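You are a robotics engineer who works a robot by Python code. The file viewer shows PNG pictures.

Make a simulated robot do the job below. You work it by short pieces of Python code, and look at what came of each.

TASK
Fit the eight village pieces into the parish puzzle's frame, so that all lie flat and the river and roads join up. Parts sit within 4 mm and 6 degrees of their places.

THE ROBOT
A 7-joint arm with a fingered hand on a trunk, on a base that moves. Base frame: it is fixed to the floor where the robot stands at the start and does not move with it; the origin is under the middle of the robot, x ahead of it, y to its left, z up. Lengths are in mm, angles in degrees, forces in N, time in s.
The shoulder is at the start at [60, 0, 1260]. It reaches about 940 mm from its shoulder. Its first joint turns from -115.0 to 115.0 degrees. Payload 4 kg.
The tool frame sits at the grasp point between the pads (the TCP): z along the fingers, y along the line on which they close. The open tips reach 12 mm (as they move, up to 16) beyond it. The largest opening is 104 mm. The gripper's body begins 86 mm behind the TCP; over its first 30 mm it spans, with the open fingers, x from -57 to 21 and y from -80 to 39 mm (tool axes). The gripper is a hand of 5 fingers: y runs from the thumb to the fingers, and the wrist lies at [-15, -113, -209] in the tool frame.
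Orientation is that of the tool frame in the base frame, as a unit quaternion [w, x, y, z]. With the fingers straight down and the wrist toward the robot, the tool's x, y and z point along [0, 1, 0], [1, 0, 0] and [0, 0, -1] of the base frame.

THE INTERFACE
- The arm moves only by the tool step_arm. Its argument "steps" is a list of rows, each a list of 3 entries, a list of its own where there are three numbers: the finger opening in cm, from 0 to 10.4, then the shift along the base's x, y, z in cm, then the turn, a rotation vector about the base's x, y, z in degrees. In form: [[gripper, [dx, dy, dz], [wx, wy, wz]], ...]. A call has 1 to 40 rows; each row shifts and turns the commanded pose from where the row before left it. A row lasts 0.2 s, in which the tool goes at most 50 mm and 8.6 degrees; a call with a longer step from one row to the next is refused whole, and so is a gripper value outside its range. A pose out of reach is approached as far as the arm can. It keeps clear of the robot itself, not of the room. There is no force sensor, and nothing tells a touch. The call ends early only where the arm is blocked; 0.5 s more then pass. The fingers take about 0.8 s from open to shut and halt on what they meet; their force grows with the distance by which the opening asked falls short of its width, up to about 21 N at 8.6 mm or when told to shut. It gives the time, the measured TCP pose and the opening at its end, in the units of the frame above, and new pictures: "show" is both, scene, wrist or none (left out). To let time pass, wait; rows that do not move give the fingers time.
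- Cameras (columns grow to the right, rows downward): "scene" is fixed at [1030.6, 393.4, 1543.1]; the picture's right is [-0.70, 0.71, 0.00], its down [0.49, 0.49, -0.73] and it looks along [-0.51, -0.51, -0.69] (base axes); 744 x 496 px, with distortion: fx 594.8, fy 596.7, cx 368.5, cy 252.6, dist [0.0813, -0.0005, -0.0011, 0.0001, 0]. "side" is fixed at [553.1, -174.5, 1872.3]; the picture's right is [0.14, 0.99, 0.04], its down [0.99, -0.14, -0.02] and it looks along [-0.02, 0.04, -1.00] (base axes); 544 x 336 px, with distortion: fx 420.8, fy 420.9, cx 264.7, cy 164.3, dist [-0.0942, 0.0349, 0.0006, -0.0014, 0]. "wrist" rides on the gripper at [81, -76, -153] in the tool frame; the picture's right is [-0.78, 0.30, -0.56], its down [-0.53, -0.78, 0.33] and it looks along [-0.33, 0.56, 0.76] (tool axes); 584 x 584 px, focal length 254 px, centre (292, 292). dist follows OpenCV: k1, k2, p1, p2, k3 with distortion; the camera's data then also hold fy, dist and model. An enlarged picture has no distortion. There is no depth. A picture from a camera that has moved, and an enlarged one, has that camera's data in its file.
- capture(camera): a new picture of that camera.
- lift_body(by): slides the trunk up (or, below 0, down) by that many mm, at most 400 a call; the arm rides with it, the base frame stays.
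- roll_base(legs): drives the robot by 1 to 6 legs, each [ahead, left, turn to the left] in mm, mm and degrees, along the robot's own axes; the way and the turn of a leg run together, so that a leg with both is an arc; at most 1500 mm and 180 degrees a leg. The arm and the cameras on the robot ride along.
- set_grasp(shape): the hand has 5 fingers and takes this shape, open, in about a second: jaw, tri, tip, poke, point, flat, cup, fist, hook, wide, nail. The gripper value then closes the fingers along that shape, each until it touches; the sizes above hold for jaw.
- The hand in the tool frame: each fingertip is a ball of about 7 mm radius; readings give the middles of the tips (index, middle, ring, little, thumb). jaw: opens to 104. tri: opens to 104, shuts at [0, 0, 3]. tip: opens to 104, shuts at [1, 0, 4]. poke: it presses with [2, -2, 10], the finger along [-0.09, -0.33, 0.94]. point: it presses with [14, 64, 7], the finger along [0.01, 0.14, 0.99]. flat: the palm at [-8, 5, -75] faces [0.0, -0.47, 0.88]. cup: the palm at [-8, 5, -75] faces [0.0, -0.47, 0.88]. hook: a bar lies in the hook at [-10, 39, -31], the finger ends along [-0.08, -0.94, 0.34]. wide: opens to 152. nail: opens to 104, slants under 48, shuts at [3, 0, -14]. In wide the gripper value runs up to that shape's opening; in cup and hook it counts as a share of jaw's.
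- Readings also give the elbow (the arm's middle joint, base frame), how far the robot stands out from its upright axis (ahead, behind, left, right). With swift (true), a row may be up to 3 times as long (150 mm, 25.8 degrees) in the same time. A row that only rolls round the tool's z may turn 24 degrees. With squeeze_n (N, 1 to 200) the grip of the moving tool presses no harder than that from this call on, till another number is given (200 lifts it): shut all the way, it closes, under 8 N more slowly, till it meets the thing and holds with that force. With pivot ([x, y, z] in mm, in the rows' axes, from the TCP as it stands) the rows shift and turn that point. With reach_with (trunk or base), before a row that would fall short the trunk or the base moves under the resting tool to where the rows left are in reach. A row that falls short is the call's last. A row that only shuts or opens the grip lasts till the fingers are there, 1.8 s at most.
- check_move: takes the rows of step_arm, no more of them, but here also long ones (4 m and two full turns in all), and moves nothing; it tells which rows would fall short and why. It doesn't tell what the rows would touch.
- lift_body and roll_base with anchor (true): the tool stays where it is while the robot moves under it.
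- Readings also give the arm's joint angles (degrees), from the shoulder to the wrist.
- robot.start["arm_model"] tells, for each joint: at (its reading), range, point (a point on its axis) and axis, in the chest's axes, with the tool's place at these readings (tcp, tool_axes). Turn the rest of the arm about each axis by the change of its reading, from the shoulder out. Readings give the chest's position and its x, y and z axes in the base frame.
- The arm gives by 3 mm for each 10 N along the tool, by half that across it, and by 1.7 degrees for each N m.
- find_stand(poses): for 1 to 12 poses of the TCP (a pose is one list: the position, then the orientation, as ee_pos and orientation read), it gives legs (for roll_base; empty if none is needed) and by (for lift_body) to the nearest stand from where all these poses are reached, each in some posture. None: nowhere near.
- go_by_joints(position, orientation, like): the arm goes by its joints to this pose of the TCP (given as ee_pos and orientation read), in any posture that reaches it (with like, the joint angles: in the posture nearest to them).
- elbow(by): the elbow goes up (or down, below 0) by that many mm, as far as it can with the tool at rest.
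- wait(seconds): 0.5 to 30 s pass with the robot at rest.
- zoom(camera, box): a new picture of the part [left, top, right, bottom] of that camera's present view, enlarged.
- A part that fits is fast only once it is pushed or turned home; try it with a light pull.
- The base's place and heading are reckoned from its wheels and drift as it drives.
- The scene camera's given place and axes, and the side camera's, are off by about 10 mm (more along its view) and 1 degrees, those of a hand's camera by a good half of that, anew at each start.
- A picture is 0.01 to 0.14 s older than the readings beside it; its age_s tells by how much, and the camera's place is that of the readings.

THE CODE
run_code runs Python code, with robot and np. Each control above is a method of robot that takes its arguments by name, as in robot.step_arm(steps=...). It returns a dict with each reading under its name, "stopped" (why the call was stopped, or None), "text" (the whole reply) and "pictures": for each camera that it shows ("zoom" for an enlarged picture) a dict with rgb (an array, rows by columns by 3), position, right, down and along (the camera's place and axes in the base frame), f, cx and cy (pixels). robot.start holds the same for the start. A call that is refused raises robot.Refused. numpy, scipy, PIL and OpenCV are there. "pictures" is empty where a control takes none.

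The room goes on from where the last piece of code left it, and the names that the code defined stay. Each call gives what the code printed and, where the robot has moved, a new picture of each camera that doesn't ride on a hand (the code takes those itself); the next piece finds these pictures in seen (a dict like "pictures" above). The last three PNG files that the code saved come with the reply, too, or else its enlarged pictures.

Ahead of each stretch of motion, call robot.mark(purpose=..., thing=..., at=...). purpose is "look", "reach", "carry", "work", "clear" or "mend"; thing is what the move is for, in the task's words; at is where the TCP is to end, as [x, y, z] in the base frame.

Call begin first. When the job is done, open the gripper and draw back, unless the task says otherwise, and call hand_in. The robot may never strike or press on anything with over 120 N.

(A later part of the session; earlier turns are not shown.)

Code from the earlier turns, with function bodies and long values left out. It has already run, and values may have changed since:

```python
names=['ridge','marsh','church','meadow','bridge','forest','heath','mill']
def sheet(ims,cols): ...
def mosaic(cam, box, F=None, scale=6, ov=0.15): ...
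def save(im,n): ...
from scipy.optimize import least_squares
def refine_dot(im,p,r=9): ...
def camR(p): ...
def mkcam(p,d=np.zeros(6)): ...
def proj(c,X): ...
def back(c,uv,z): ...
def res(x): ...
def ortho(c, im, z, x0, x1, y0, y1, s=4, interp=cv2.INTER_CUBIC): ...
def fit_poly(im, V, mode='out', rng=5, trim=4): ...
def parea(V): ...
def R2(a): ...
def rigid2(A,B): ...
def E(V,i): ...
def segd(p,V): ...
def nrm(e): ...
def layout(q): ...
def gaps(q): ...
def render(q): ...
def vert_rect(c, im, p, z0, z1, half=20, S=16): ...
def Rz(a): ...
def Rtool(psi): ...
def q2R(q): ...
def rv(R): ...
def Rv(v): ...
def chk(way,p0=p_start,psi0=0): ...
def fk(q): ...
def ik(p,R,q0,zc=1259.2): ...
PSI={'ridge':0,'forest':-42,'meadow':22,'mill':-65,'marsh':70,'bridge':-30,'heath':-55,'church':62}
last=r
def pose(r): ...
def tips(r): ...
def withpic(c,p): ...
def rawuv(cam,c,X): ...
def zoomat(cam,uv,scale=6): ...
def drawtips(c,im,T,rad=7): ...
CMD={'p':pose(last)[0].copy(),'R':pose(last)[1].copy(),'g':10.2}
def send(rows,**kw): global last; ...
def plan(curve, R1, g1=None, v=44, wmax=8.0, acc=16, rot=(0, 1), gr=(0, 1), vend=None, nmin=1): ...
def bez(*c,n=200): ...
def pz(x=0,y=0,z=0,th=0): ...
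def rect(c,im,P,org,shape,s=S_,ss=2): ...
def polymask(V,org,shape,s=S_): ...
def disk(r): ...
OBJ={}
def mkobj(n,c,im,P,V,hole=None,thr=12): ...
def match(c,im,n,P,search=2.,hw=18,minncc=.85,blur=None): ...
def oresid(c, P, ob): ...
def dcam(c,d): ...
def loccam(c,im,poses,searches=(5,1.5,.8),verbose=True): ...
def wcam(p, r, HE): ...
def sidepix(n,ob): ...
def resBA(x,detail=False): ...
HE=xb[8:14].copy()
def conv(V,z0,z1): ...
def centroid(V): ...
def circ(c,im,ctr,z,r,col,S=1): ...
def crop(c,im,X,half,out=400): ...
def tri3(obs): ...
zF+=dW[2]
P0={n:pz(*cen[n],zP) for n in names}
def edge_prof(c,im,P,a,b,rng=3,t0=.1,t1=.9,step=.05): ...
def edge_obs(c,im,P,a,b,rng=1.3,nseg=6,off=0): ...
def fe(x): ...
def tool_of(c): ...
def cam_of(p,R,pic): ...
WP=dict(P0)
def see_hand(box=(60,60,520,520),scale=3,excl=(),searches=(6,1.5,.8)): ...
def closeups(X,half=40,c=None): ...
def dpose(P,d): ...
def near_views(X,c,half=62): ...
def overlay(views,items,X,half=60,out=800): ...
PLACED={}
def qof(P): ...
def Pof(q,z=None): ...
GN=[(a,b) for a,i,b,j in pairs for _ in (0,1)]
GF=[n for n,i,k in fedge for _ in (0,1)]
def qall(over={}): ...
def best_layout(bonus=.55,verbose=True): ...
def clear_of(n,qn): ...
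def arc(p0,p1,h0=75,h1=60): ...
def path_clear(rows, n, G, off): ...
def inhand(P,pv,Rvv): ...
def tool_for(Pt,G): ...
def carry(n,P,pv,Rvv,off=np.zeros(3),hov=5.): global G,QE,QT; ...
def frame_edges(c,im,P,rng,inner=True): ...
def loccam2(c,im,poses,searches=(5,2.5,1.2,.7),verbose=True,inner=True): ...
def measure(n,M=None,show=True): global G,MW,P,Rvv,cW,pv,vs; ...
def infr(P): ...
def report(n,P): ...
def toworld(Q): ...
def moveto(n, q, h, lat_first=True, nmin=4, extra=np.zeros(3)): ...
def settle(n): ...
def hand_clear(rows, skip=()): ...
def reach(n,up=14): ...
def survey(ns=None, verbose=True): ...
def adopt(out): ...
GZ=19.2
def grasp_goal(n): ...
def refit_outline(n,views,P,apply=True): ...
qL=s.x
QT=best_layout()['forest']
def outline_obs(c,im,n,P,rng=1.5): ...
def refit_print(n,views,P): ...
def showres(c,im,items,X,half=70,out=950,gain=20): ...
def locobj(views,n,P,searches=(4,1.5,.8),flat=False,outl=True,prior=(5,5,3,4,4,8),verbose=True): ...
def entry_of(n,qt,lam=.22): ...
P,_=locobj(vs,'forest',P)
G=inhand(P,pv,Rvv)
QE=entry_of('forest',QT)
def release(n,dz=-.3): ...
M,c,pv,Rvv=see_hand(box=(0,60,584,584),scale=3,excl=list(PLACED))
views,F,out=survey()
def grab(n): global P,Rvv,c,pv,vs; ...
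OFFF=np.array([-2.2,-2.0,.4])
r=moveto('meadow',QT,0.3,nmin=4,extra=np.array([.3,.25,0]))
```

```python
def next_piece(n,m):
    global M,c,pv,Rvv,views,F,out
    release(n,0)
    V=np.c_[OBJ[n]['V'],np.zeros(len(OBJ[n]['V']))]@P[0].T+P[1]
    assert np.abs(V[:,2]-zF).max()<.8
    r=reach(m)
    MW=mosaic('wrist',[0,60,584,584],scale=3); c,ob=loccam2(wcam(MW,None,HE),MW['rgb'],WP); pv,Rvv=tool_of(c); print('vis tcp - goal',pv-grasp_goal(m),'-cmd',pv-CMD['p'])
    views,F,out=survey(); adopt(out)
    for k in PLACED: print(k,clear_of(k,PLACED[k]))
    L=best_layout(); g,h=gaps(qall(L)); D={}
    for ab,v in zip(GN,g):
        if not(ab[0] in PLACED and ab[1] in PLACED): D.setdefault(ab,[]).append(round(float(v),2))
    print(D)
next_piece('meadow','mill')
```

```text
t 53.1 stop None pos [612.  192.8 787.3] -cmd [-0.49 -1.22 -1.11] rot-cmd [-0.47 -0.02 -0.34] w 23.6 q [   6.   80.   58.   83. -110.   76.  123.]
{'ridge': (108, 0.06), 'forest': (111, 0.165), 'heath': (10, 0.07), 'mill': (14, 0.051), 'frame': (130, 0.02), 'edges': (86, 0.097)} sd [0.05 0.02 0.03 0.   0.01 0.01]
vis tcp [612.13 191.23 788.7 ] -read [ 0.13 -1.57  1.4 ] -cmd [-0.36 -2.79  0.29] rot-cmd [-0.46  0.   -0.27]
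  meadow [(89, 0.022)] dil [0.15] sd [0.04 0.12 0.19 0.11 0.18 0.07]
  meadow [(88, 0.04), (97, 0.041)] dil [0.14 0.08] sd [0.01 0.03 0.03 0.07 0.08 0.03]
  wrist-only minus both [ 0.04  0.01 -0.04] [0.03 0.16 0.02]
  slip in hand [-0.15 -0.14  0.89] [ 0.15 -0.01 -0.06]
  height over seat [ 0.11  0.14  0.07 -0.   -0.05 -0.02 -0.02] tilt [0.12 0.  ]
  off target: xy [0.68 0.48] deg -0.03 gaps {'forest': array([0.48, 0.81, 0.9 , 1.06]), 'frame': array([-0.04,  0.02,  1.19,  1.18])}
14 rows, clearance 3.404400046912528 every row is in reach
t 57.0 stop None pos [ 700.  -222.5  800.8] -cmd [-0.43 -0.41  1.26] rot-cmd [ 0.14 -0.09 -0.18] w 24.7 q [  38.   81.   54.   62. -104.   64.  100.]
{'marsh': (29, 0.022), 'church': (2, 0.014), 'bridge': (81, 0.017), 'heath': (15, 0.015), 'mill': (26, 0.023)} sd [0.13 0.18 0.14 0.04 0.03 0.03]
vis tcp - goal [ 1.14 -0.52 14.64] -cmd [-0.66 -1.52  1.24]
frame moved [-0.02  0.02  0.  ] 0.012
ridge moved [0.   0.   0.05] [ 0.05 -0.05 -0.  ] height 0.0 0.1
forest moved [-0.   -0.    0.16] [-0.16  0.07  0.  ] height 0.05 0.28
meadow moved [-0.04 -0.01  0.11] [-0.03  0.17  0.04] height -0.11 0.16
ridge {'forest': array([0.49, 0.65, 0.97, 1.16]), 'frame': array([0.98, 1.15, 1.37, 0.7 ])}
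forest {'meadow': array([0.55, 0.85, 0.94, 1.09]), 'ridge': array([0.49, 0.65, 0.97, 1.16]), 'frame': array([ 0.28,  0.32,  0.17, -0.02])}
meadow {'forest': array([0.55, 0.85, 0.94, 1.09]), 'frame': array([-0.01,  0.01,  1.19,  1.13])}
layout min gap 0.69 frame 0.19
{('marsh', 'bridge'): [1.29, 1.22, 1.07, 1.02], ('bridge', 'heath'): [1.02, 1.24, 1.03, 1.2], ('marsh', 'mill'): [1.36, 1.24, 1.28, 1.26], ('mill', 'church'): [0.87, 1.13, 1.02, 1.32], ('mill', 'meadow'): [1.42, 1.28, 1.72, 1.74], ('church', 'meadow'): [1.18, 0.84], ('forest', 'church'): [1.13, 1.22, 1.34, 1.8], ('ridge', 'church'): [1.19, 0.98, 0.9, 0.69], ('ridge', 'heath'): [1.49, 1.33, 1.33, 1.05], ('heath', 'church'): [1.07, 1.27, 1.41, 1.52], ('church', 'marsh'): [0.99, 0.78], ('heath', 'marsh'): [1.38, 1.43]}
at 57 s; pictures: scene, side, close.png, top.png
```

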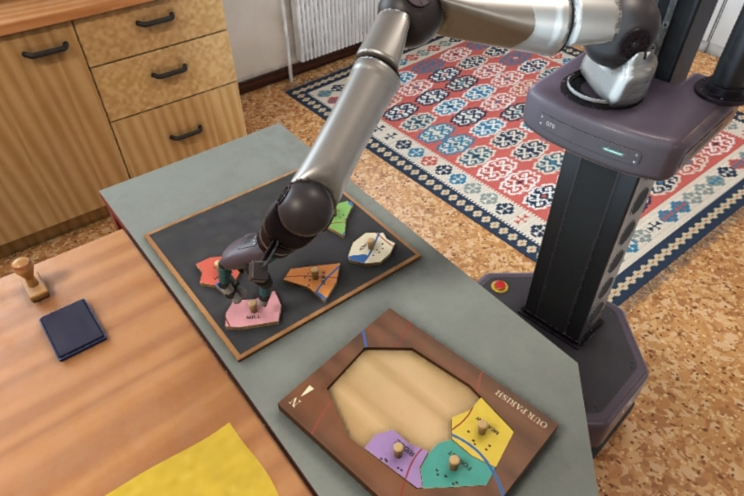

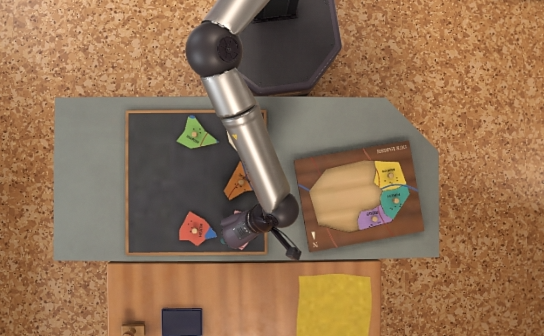

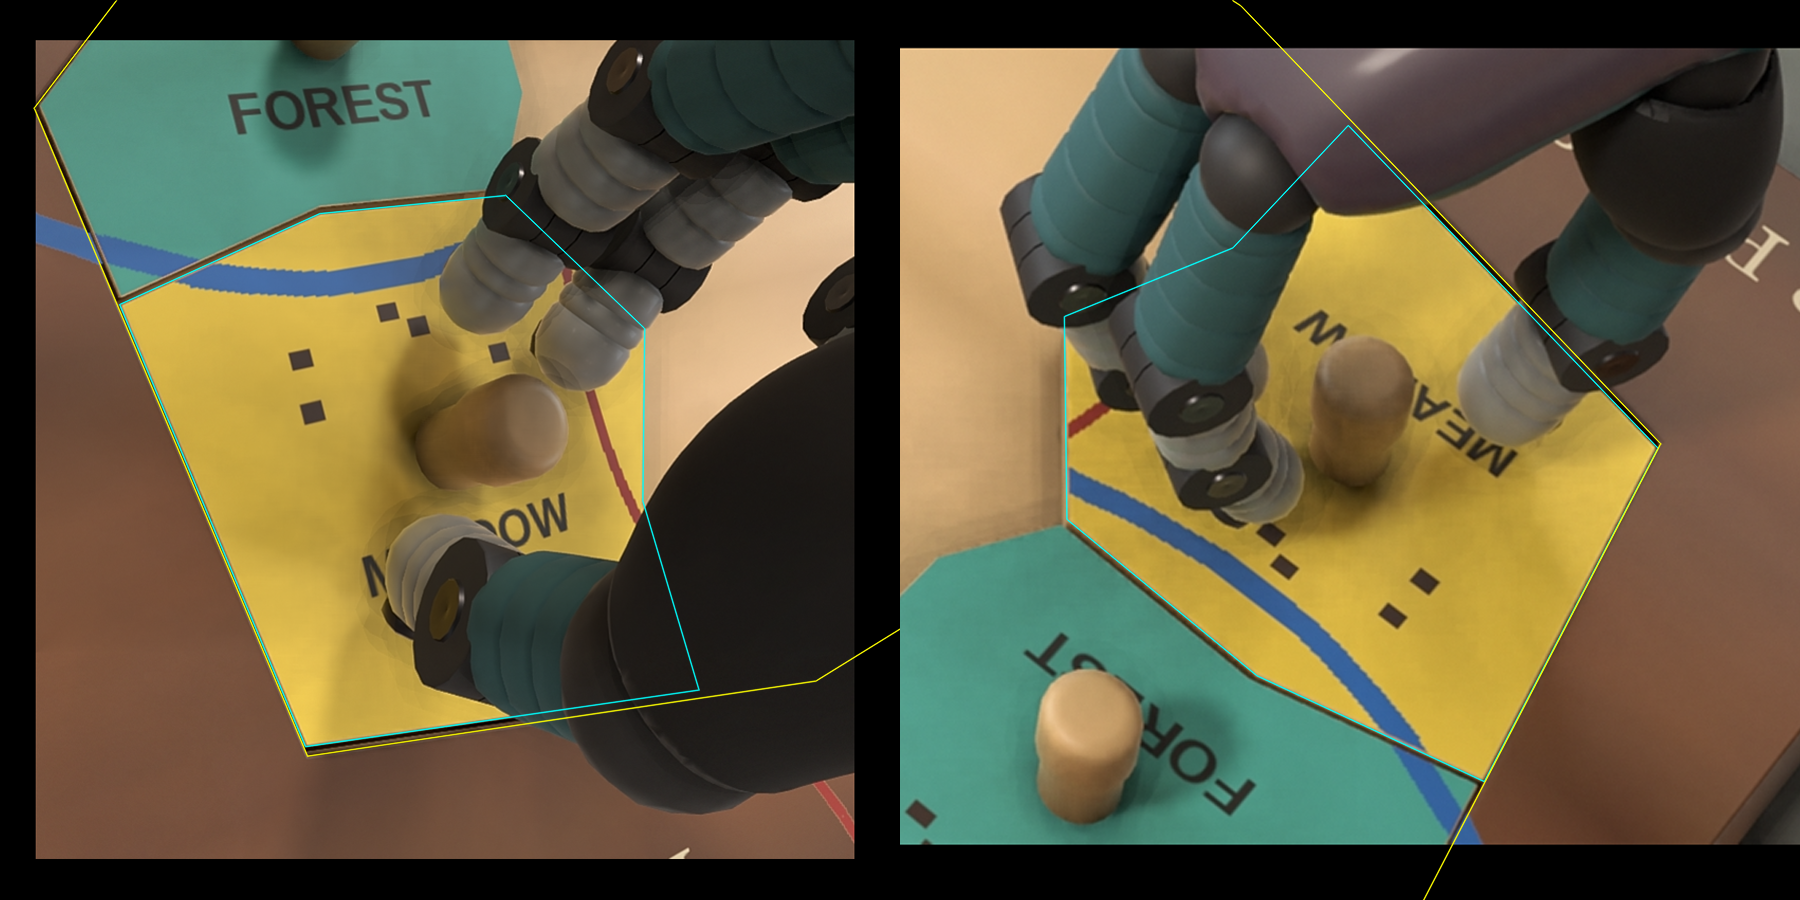

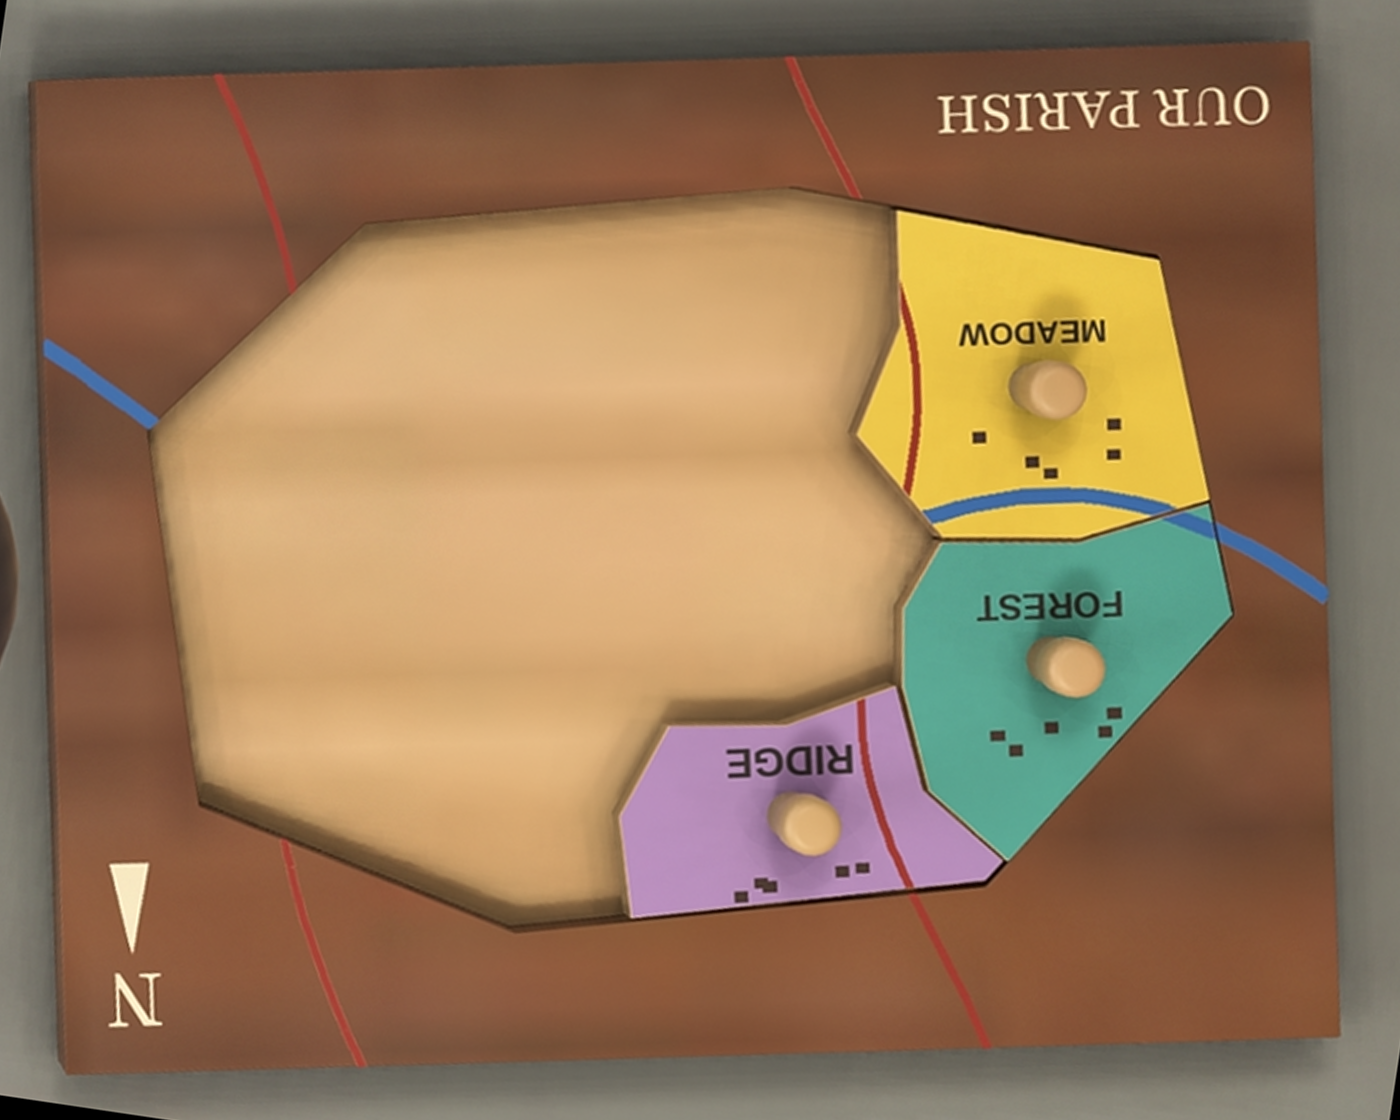

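```python
order=['ridge','forest','meadow','mill','church','heath','marsh','bridge']
rank={n:i for i,n in enumerate(order)}
def best_layout(verbose=True,lam=.10):
    global ENT
    free=[n for n in order if n not in PLACED]; q=qall(); sc3=np.array([.02,1,1]); nf=len(free)
    own={n:(np.array([n in ab and rank[ab[0] if ab[1]==n else ab[1]]<rank[n] for ab in GN]),np.array([a==n for a in GF])) for n in free}
    def split(x):
        fin={n:q[3*names.index(n):3*names.index(n)+3]+x[3*i:3*i+3]*sc3 for i,n in enumerate(free)}
        return fin,{n:fin[n]+x[3*nf+3*i:3*nf+3*i+3]*sc3 for i,n in enumerate(free)}
    def f(x,det=False):
        fin,ent=split(x); g,h=gaps(qall(fin)); r=[]; D={}
        for n in free:
            m1,m2=own[n]; gf=np.r_[g[m1],h[m2]]; g2,h2=gaps(qall({**fin,n:ent[n]})); ge=np.r_[g2[m1],h2[m2]]
            r+=[np.exp(-(gf-.1)/.15),np.exp(-(ge-1)/.6)]; D[n]=(gf.min().round(2).item(),ge.min().round(2).item(),(ent[n]-fin[n])*[57.3,1,1])
        return D if det else np.r_[np.concatenate(r),lam*x[3*nf:]*np.tile([4,2,2],nf)]
    s=least_squares(f,np.zeros(6*nf),max_nfev=60); fin,ENT=split(s.x)
    if verbose: print(f(s.x,True))
    return {**PLACED,**fin}
def carry(n,P,pv,Rvv,off=np.zeros(3),hov=5.):
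    global G,QT,QE
    G=inhand(P,pv,Rvv); QT=best_layout()[n]; QE=ENT[n]; print('target',np.degrees(QT[0]),QT[1:],clear_of(n,QT),'\nentry',np.degrees(QE[0]),QE[1:],clear_of(n,QE))
    p,R=tool_for(toworld(Pof(QE,zF+8+hov)),G); Roff=Rvv@CMD['R'].T
    for h1 in (60,75,90):
        rows=plan(arc(CMD['p'],p-off,75,h1),Roff.T@R,rot=(.07,.88),vend=9); pc=path_clear(rows,n,G,pv-CMD['p'])
        if pc>11: break
    t=robot.check_move(steps=rows)['text'].split('\n')[0]; print(len(rows),'rows, clearance',pc,t)
    assert pc>8 and t.startswith('every')
    robot.mark(purpose='carry',thing=n+' piece',at=[float(z) for z in np.round(tool_for(Pof(QT),G)[0])])
    return send(rows)
L=best_layout()
for n in ENT: print(n,(L[n]-qL[3*names.index(n):3*names.index(n)+3])*[57.3,1,1])
grab('mill')
```

```text
{'mill': (0.18, 2.09, array([ 0.09,  2.  , -1.7 ])), 'church': (0.2, 0.78, array([-0.09, -0.26, -1.54])), 'heath': (0.2, 1.57, array([-0.3 , -2.4 , -2.68])), 'marsh': (0.23, 0.92, array([ 0.52,  1.25, -0.94])), 'bridge': (1.25, 1.25, array([ 0.,  0., -0.]))}
mill [-0.28 -0.91  0.78]
church [0.52 0.08 0.94]
heath [0.07 0.78 0.34]
marsh [-0.26 -0.97  0.99]
bridge [-0.12 -0.42  0.09]
shift [ -1.14   0.52 -14.64]
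t 59.6 stop None pos [ 698.2 -221.9  785. ] -cmd [-1.09 -0.33  0.1 ] rot-cmd [ 0.14 -0.09 -0.29] w 7.0 q [  37.   82.   53.   62. -105.   63.  101.]
[[9.0, 10.6, 3.8], [-8.8, 10.8, 4.2], [-25.6, -6.9, -58.2], [-35.6, -8.1, -64.5], [-0.1, -9.9, 3.0]]
{'marsh': (15, 0.019), 'church': (1, 0.043), 'bridge': (81, 0.015), 'heath': (6, 0.031)} sd [0.24 0.28 0.29 0.07 0.04 0.04]
vis tcp - goal [ 0.35 -0.29 -0.78] -cmd [-0.3  -1.81  0.45]
  mill [(72, 0.043), (81, 0.04)] dil [0.15 0.09] sd [0.03 0.07 0.12 0.13 0.12 0.06]
piece moved [ 1.14 -2.25  0.2 ] [ 0.16 -0.08  1.05] in hand [-1.32  2.56 18.21]
at 60 s; pictures: scene, side, close.png
```

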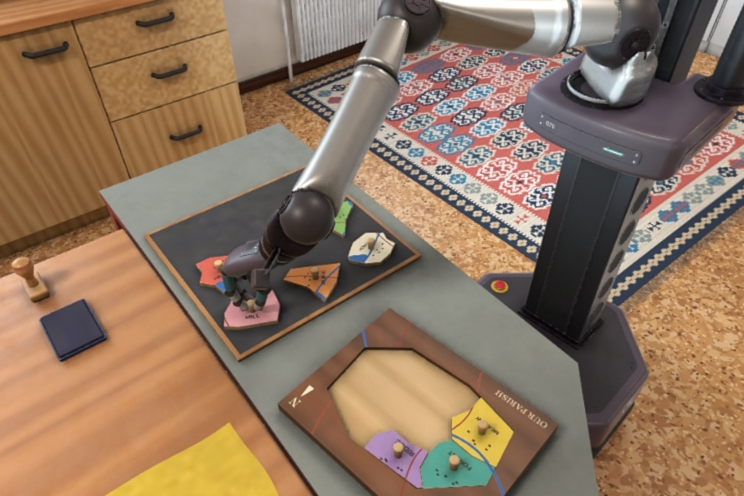

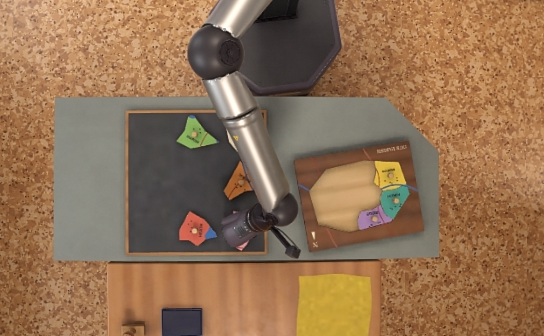

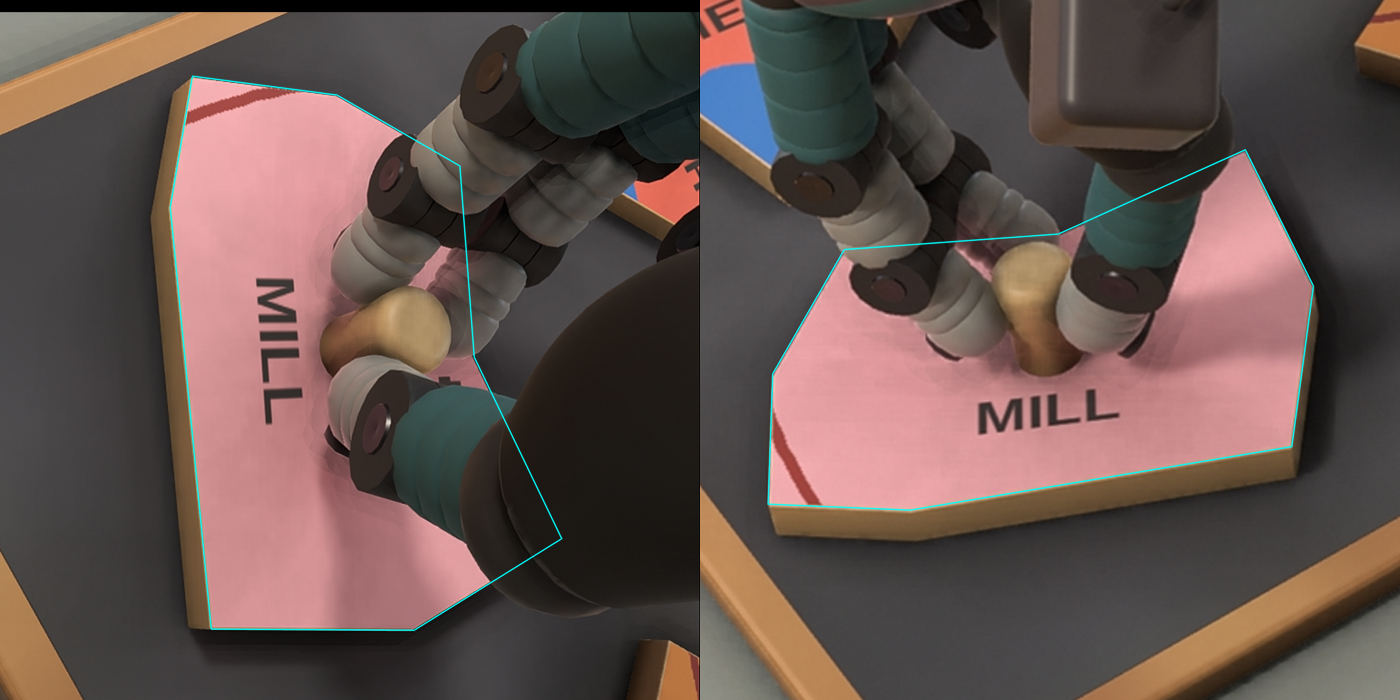

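```python
r=carry('mill',P,pv,Rvv,off=OFFF,hov=4.)
measure('mill')
```

```text
{'mill': (0.18, 2.09, array([ 0.09,  2.  , -1.7 ])), 'church': (0.2, 0.78, array([-0.09, -0.26, -1.54])), 'heath': (0.2, 1.57, array([-0.3 , -2.4 , -2.68])), 'marsh': (0.23, 0.92, array([ 0.52,  1.25, -0.94])), 'bridge': (1.25, 1.25, array([ 0.,  0., -0.]))}
target 129.08782849360492 [594.42 107.12] {'meadow': array([0.87, 0.81, 1.33, 1.44]), 'frame': array([0.18, 0.38, 0.2 , 0.23])} 
entry 129.17575585132872 [596.42 105.41] {'meadow': array([2.65, 2.55, 2.19, 2.25]), 'frame': array([2.09, 2.2 , 2.45, 2.45])}
22 rows, clearance 30.598187369521384 every row is in reach
t 64.5 stop None pos [596.5 107.6 801.1] -cmd [0.24 1.84 0.31] rot-cmd [ 0.16  0.25 -0.42] w 6.8 q [ 43.  90.  74.  88. -73.  40. -28.]
{'ridge': (9, 0.037), 'meadow': (109, 0.051), 'forest': (57, 0.14), 'frame': (146, 0.026), 'edges': (126, 0.101)} sd [0.03 0.05 0.03 0.01 0.01 0.01]
vis tcp [593.09 104.58 801.12] -read [-3.41 -3.02  0.02] -cmd [-3.18 -1.18  0.33] rot-cmd [ 0.08  0.27 -0.17]
  mill [(74, 0.014)] dil [0.07] sd [0.09 0.04 0.18 0.13 0.24 0.08]
  mill [(74, 0.023), (57, 0.02)] dil [0.12 0.13] sd [0.03 0.02 0.03 0.09 0.15 0.05]
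  wrist-only minus both [-0.09 -0.04  0.21] [-0.05 -0.18 -0.03]
  slip in hand [-0.3   0.15 -0.31] [-0.5  1.5 -0.5]
  height over seat [10.66 11.81 12.85 12.36 11.98 11.09 10.38 10.81] tilt [-0.57  1.74]
  off target: xy [ 0.65 -0.76] deg -0.51 gaps {'meadow': array([1.48, 1.68, 1.81, 2.18]), 'frame': array([0.18, 0.95, 0.9 , 1.15])}
at 64 s; pictures: scene, side, close.png
```

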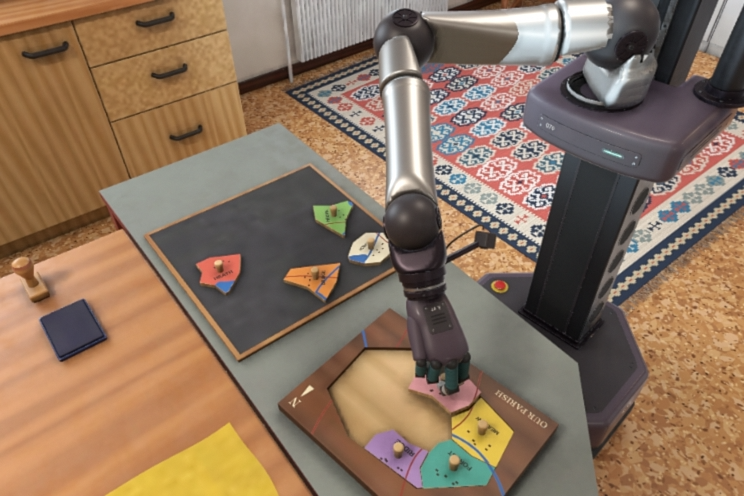

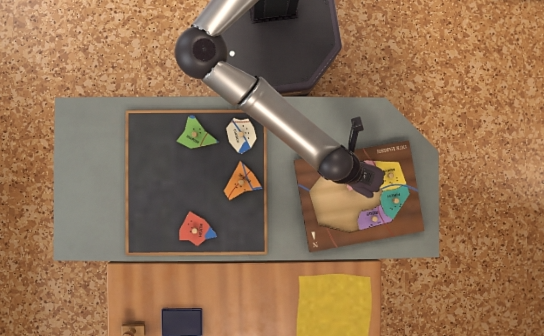

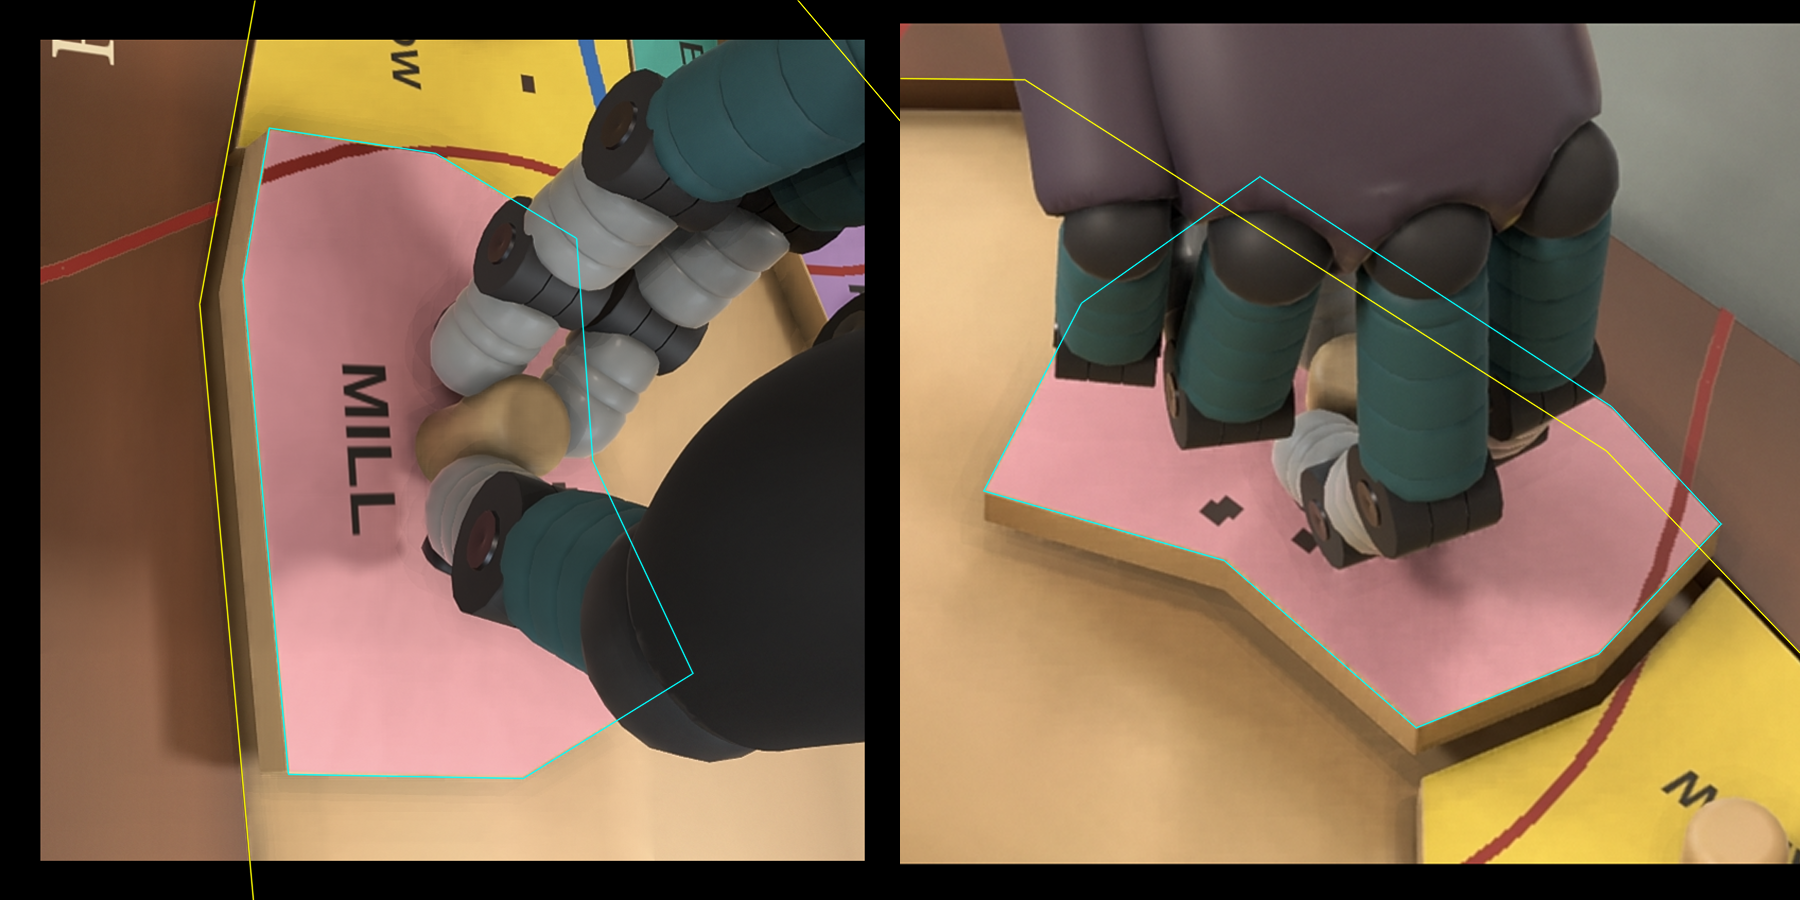

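```python
r=moveto('mill',QE*.85+QT*.15,4.); print(r['fingertips'])
measure('mill')
```

```text
shift [ 0.5  -0.9  -7.69] turn [ 0.58 -1.74  0.57]
t 65.6 stop None pos [595.2 105.1 794.4] -cmd [-1.57  0.24  1.3 ] rot-cmd [-0.01  0.24 -0.29] w 6.8 q [ 44.  91.  74.  88. -74.  38. -29.]
[[9.0, 10.6, 3.8], [-8.8, 10.8, 4.2], [-25.2, -6.5, -62.7], [-36.5, -7.0, -67.4], [-0.1, -9.9, 3.0]]
{'ridge': (9, 0.07), 'meadow': (125, 0.041), 'forest': (61, 0.139), 'frame': (150, 0.025), 'edges': (120, 0.134)} sd [0.03 0.04 0.03 0.01 0.01 0.01]
vis tcp [594.08 102.89 794.19] -read [-1.12 -2.21 -0.21] -cmd [-2.69 -1.97  1.1 ] rot-cmd [-0.07  0.15 -0.11]
  mill [(74, 0.015)] dil [0.09] sd [0.1  0.04 0.18 0.12 0.24 0.08]
  mill [(75, 0.019), (60, 0.021)] dil [0.13 0.13] sd [0.03 0.02 0.03 0.09 0.15 0.05]
  wrist-only minus both [-0.07 -0.03  0.14] [-0.02 -0.07 -0.02]
  slip in hand [-0.02 -0.01  0.02] [ 0.    0.07 -0.01]
  height over seat [4.91 4.91 4.87 4.7  4.64 4.67 4.72 4.82] tilt [-0.15 -0.05]
  off target: xy [ 2.2  -2.29] deg 0.12 gaps {'meadow': array([3.28, 3.17, 2.68, 2.73]), 'frame': array([2.27, 2.34, 2.77, 2.75])}
at 66 s; pictures: scene, side, close.png
```

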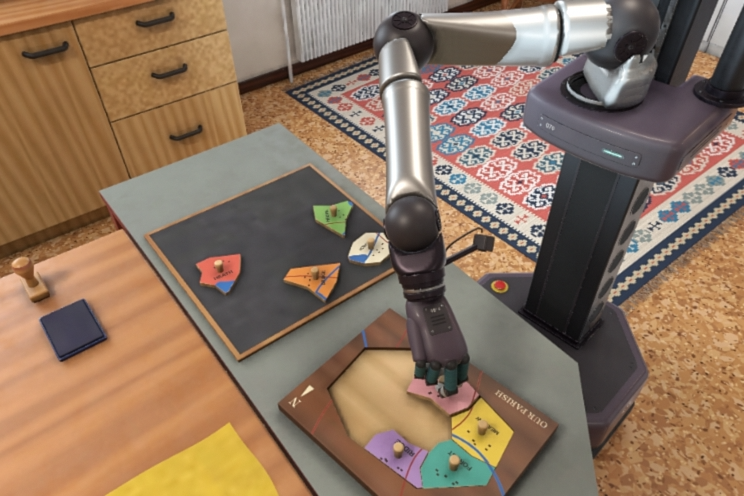

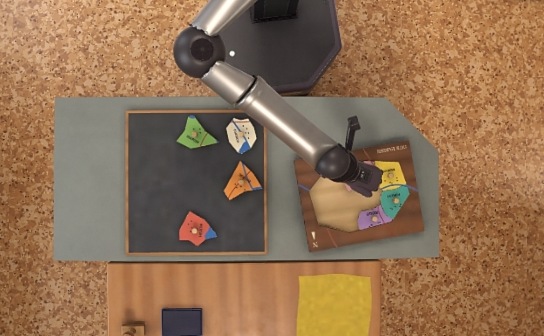

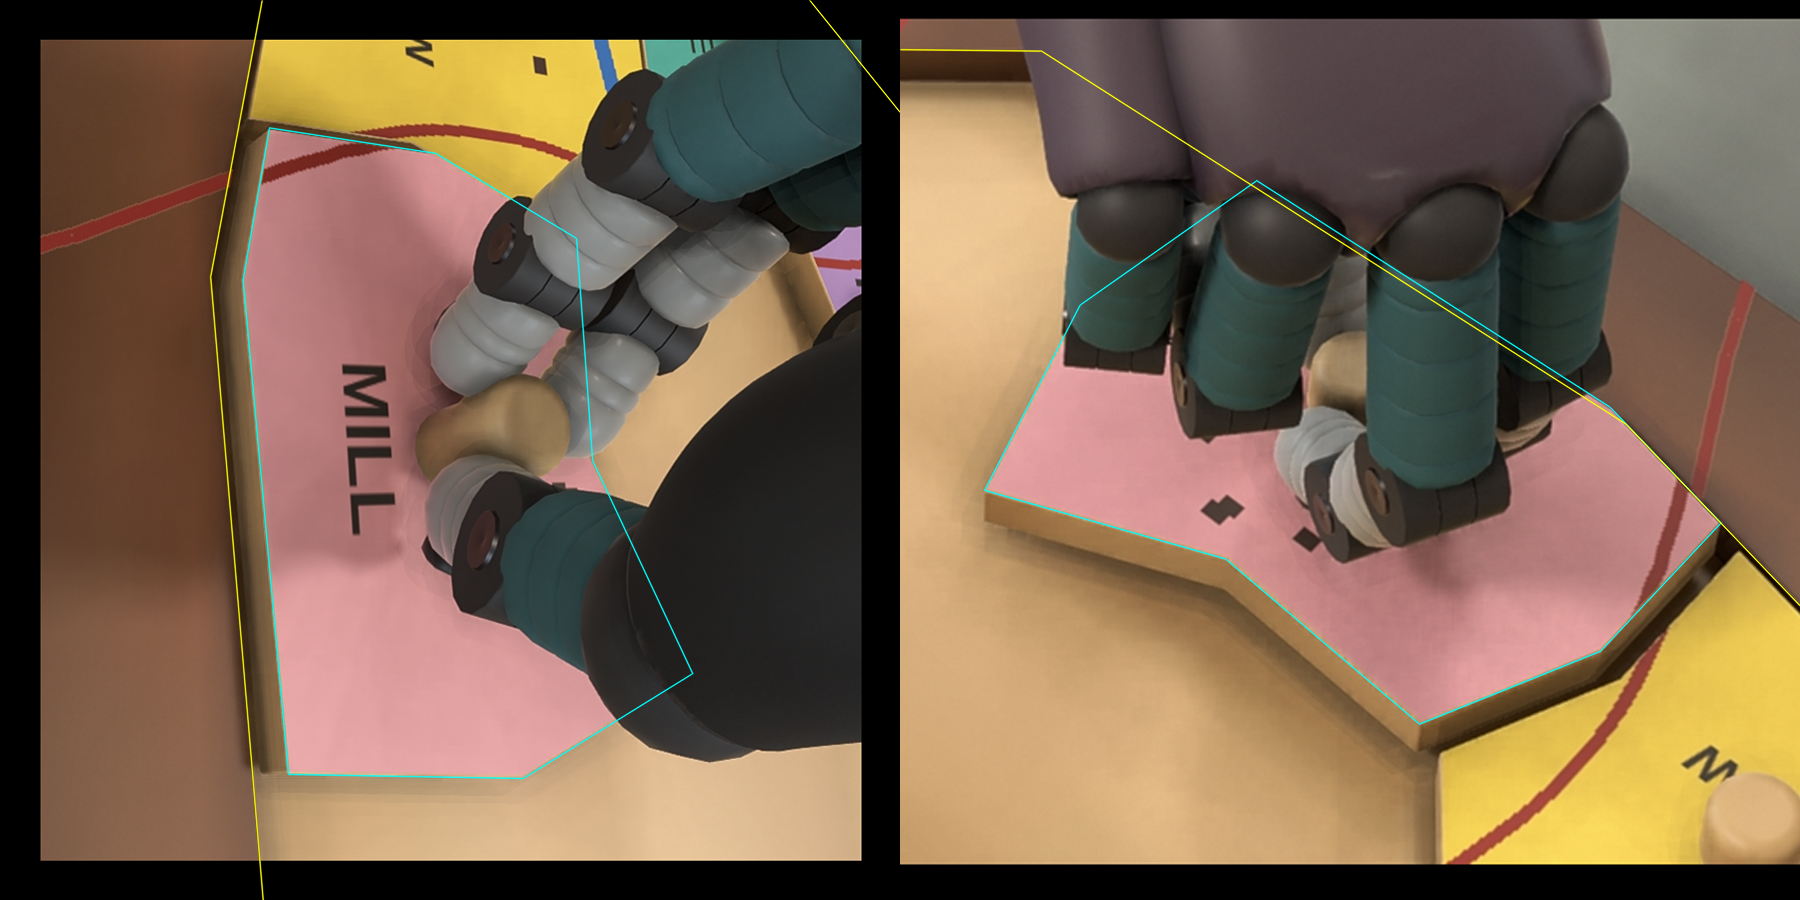

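```python
r=moveto('mill',QT,0.5,nmin=4,extra=np.array([-.45,0,0]))
measure('mill')
```

```text
shift [-2.64  2.25 -4.29] turn [ 0.15  0.05 -0.12]
t 66.9 stop None pos [593.8 107.9 789.4] -cmd [-0.32  0.79  0.6 ] rot-cmd [ 0.13 -0.11 -0.17] w 6.8 q [ 44.  91.  73.  89. -74.  37. -28.]
{'ridge': (7, 0.075), 'meadow': (122, 0.043), 'forest': (57, 0.147), 'frame': (145, 0.026), 'edges': (119, 0.137)} sd [0.03 0.05 0.04 0.01 0.01 0.01]
vis tcp [591.74 105.15 789.65] -read [-2.06 -2.75  0.25] -cmd [-2.39 -1.96  0.85] rot-cmd [-0.01 -0.02  0.  ]
  mill [(73, 0.02)] dil [0.1] sd [0.1  0.05 0.19 0.13 0.24 0.09]
  mill [(74, 0.022), (59, 0.018)] dil [0.13 0.14] sd [0.03 0.02 0.03 0.09 0.15 0.05]
  wrist-only minus both [-0.06 -0.03  0.11] [ 0.03 -0.04  0.01]
  slip in hand [ 0.15 -0.02  0.01] [-0.04 -0.42 -0.06]
  height over seat [ 0.7   0.34 -0.02 -0.05  0.    0.3   0.58  0.55] tilt [ 0.02 -0.59]
  off target: xy [0.05 0.02] deg 0.05 gaps {'meadow': array([0.87, 0.79, 1.27, 1.36]), 'frame': array([0.35, 0.5 , 0.31, 0.32])}
at 67 s; pictures: scene, side, close.png
```

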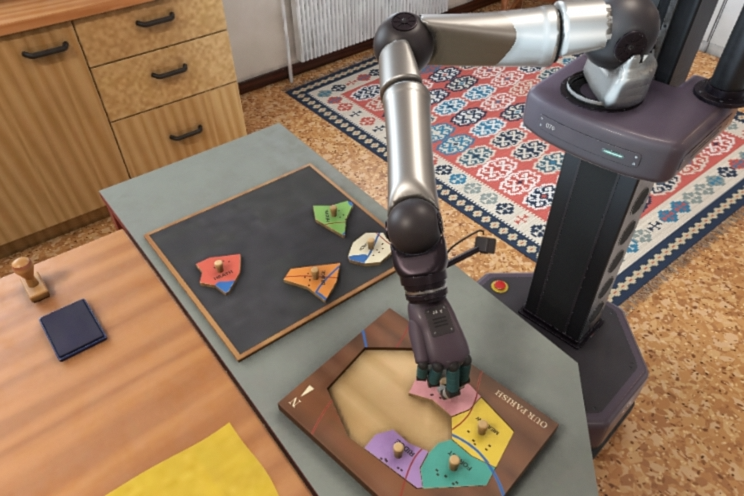

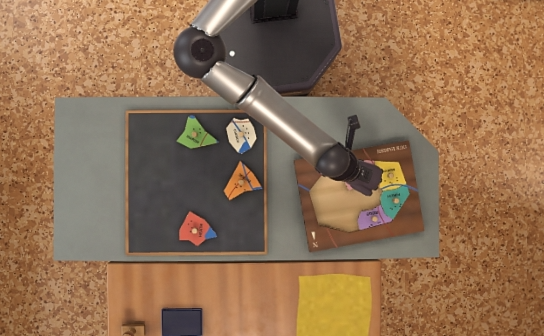

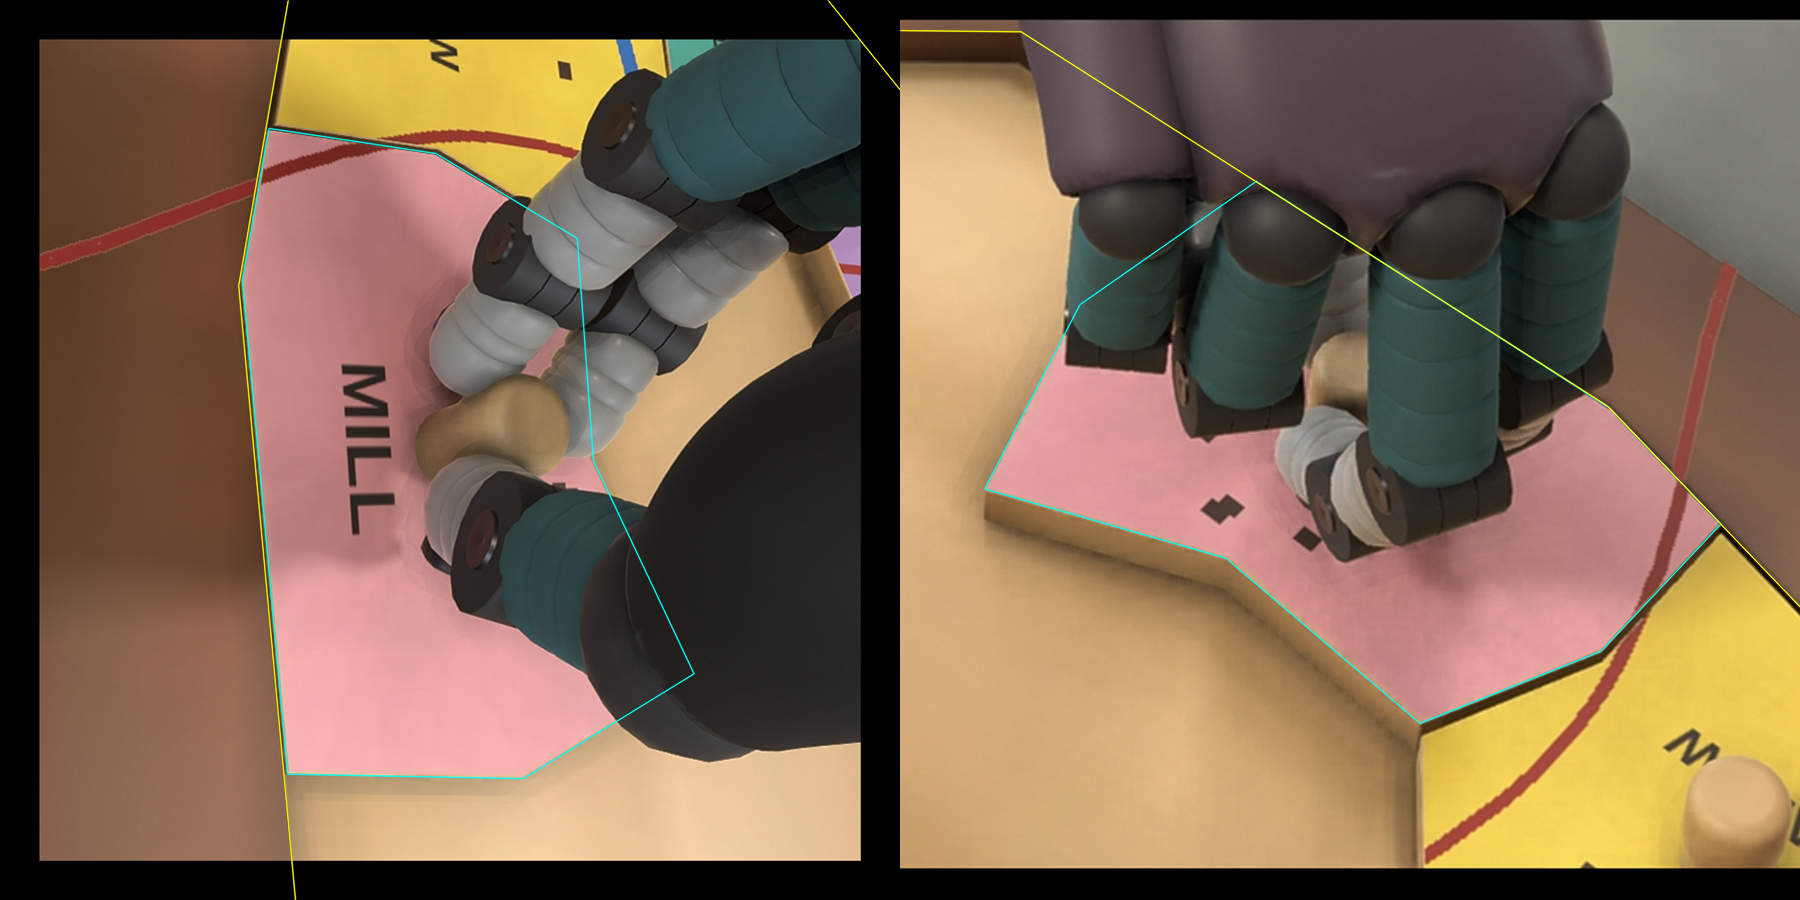

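```python
def next_piece(n,m):
    global M,c,pv,Rvv,views,F,out
    release(n,0)
    V=np.c_[OBJ[n]['V'],np.zeros(len(OBJ[n]['V']))]@P[0].T+P[1]
    assert np.abs(V[:,2]-zF).max()<.8
    r=reach(m)
    MW=mosaic('wrist',[0,60,584,584],scale=3); c,ob=loccam2(wcam(MW,None,HE),MW['rgb'],WP); pv,Rvv=tool_of(c); print('vis tcp - goal',pv-grasp_goal(m),'-cmd',pv-CMD['p'])
    views,F,out=survey(); adopt(out)
    for k in PLACED: print(k,clear_of(k,PLACED[k]))
    best_layout()
def grasp_goal(n): return P0[n][1]+Rtool(PSI[n])@[1.4,-1.3,0]+[0,0,GZ+.3]
next_piece('mill','church')
```

```text
t 68.6 stop None pos [594.4 107.5 788.4] -cmd [ 0.28  0.39 -0.4 ] rot-cmd [ 0.26 -0.03 -0.17] w 25.4 q [ 44.  92.  73.  89. -74.  37. -29.]
{'ridge': (12, 0.023), 'meadow': (107, 0.048), 'forest': (49, 0.152), 'frame': (145, 0.026), 'edges': (117, 0.121)} sd [0.03 0.05 0.04 0.01 0.01 0.01]
vis tcp [592.23 105.04 789.72] -read [-2.17 -2.46  1.32] -cmd [-1.89 -2.08  0.92] rot-cmd [ 0.14 -0.15 -0.01]
  mill [(83, 0.029)] dil [0.13] sd [0.09 0.04 0.14 0.14 0.11 0.07]
  mill [(83, 0.029), (59, 0.02)] dil [0.14 0.13] sd [0.02 0.01 0.03 0.09 0.1  0.04]
  wrist-only minus both [-0.  0. -0.] [0.09 0.03 0.05]
  slip in hand [-0.56 -0.01 -0.43] [-0.11  0.69  0.01]
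  height over seat [-0.08 -0.11 -0.13 -0.07 -0.04 -0.02 -0.02 -0.06] tilt [ 0.06 -0.03]
  off target: xy [ 0.03 -0.05] deg 0.05 gaps {'meadow': array([0.94, 0.86, 1.37, 1.46]), 'frame': array([0.24, 0.39, 0.22, 0.24])}
12 rows, clearance 6.148014529720395 every row is in reach
t 71.5 stop None pos [ 450.3 -189.5  800.4] -cmd [1.42 0.32 0.56] rot-cmd [-0.08 -0.33 -0.24] w 27.2 q [ 89.  96.  78.  96. -63.  59. -66.]
{'ridge': (82, 0.235), 'marsh': (38, 0.073), 'church': (65, 0.019), 'meadow': (98, 0.12), 'forest': (69, 0.713), 'heath': (10, 0.147), 'mill': (104, 0.281), 'frame': (107, 0.054), 'edges': (152, 0.159)} sd [0.04 0.04 0.05 0.   0.   0.01]
vis tcp - goal [ 0.23 -0.86 13.27] -cmd [-1.57 -1.86 -0.13]
frame moved [-0.02  0.02  0.  ] 0.011
ridge moved [-0.    0.    0.05] [ 0.04 -0.04  0.  ] height 0.01 0.09
forest moved [ 0.   -0.    0.16] [-0.16  0.08 -0.  ] height 0.05 0.28
meadow moved [-0.   -0.01  0.02] [-0.07  0.17  0.  ] height -0.12 0.19
mill moved [-0.01 -0.01  0.01] [ 0.06 -0.12  0.03] height -0.19 0.01
ridge {'forest': array([0.48, 0.65, 0.97, 1.16]), 'frame': array([0.99, 1.15, 1.38, 0.7 ])}
forest {'meadow': array([0.55, 0.86, 0.95, 1.09]), 'ridge': array([0.48, 0.65, 0.97, 1.16]), 'frame': array([ 0.28,  0.32,  0.17, -0.02])}
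meadow {'mill': array([0.97, 0.87, 1.41, 1.47]), 'forest': array([0.55, 0.86, 0.95, 1.09]), 'frame': array([-0.  ,  0.01,  1.19,  1.13])}
mill {'meadow': array([0.97, 0.87, 1.41, 1.47]), 'frame': array([0.25, 0.36, 0.2 , 0.2 ])}
{'church': (0.2, 0.77, array([-0.06, -0.26, -1.52])), 'heath': (0.2, 1.56, array([-0.3 , -2.4 , -2.68])), 'marsh': (0.23, 0.9, array([ 0.52,  1.26, -0.89])), 'bridge': (1.24, 1.24, array([-0.,  0., -0.]))}
at 71 s; pictures: scene, side, close.png, top.png
```

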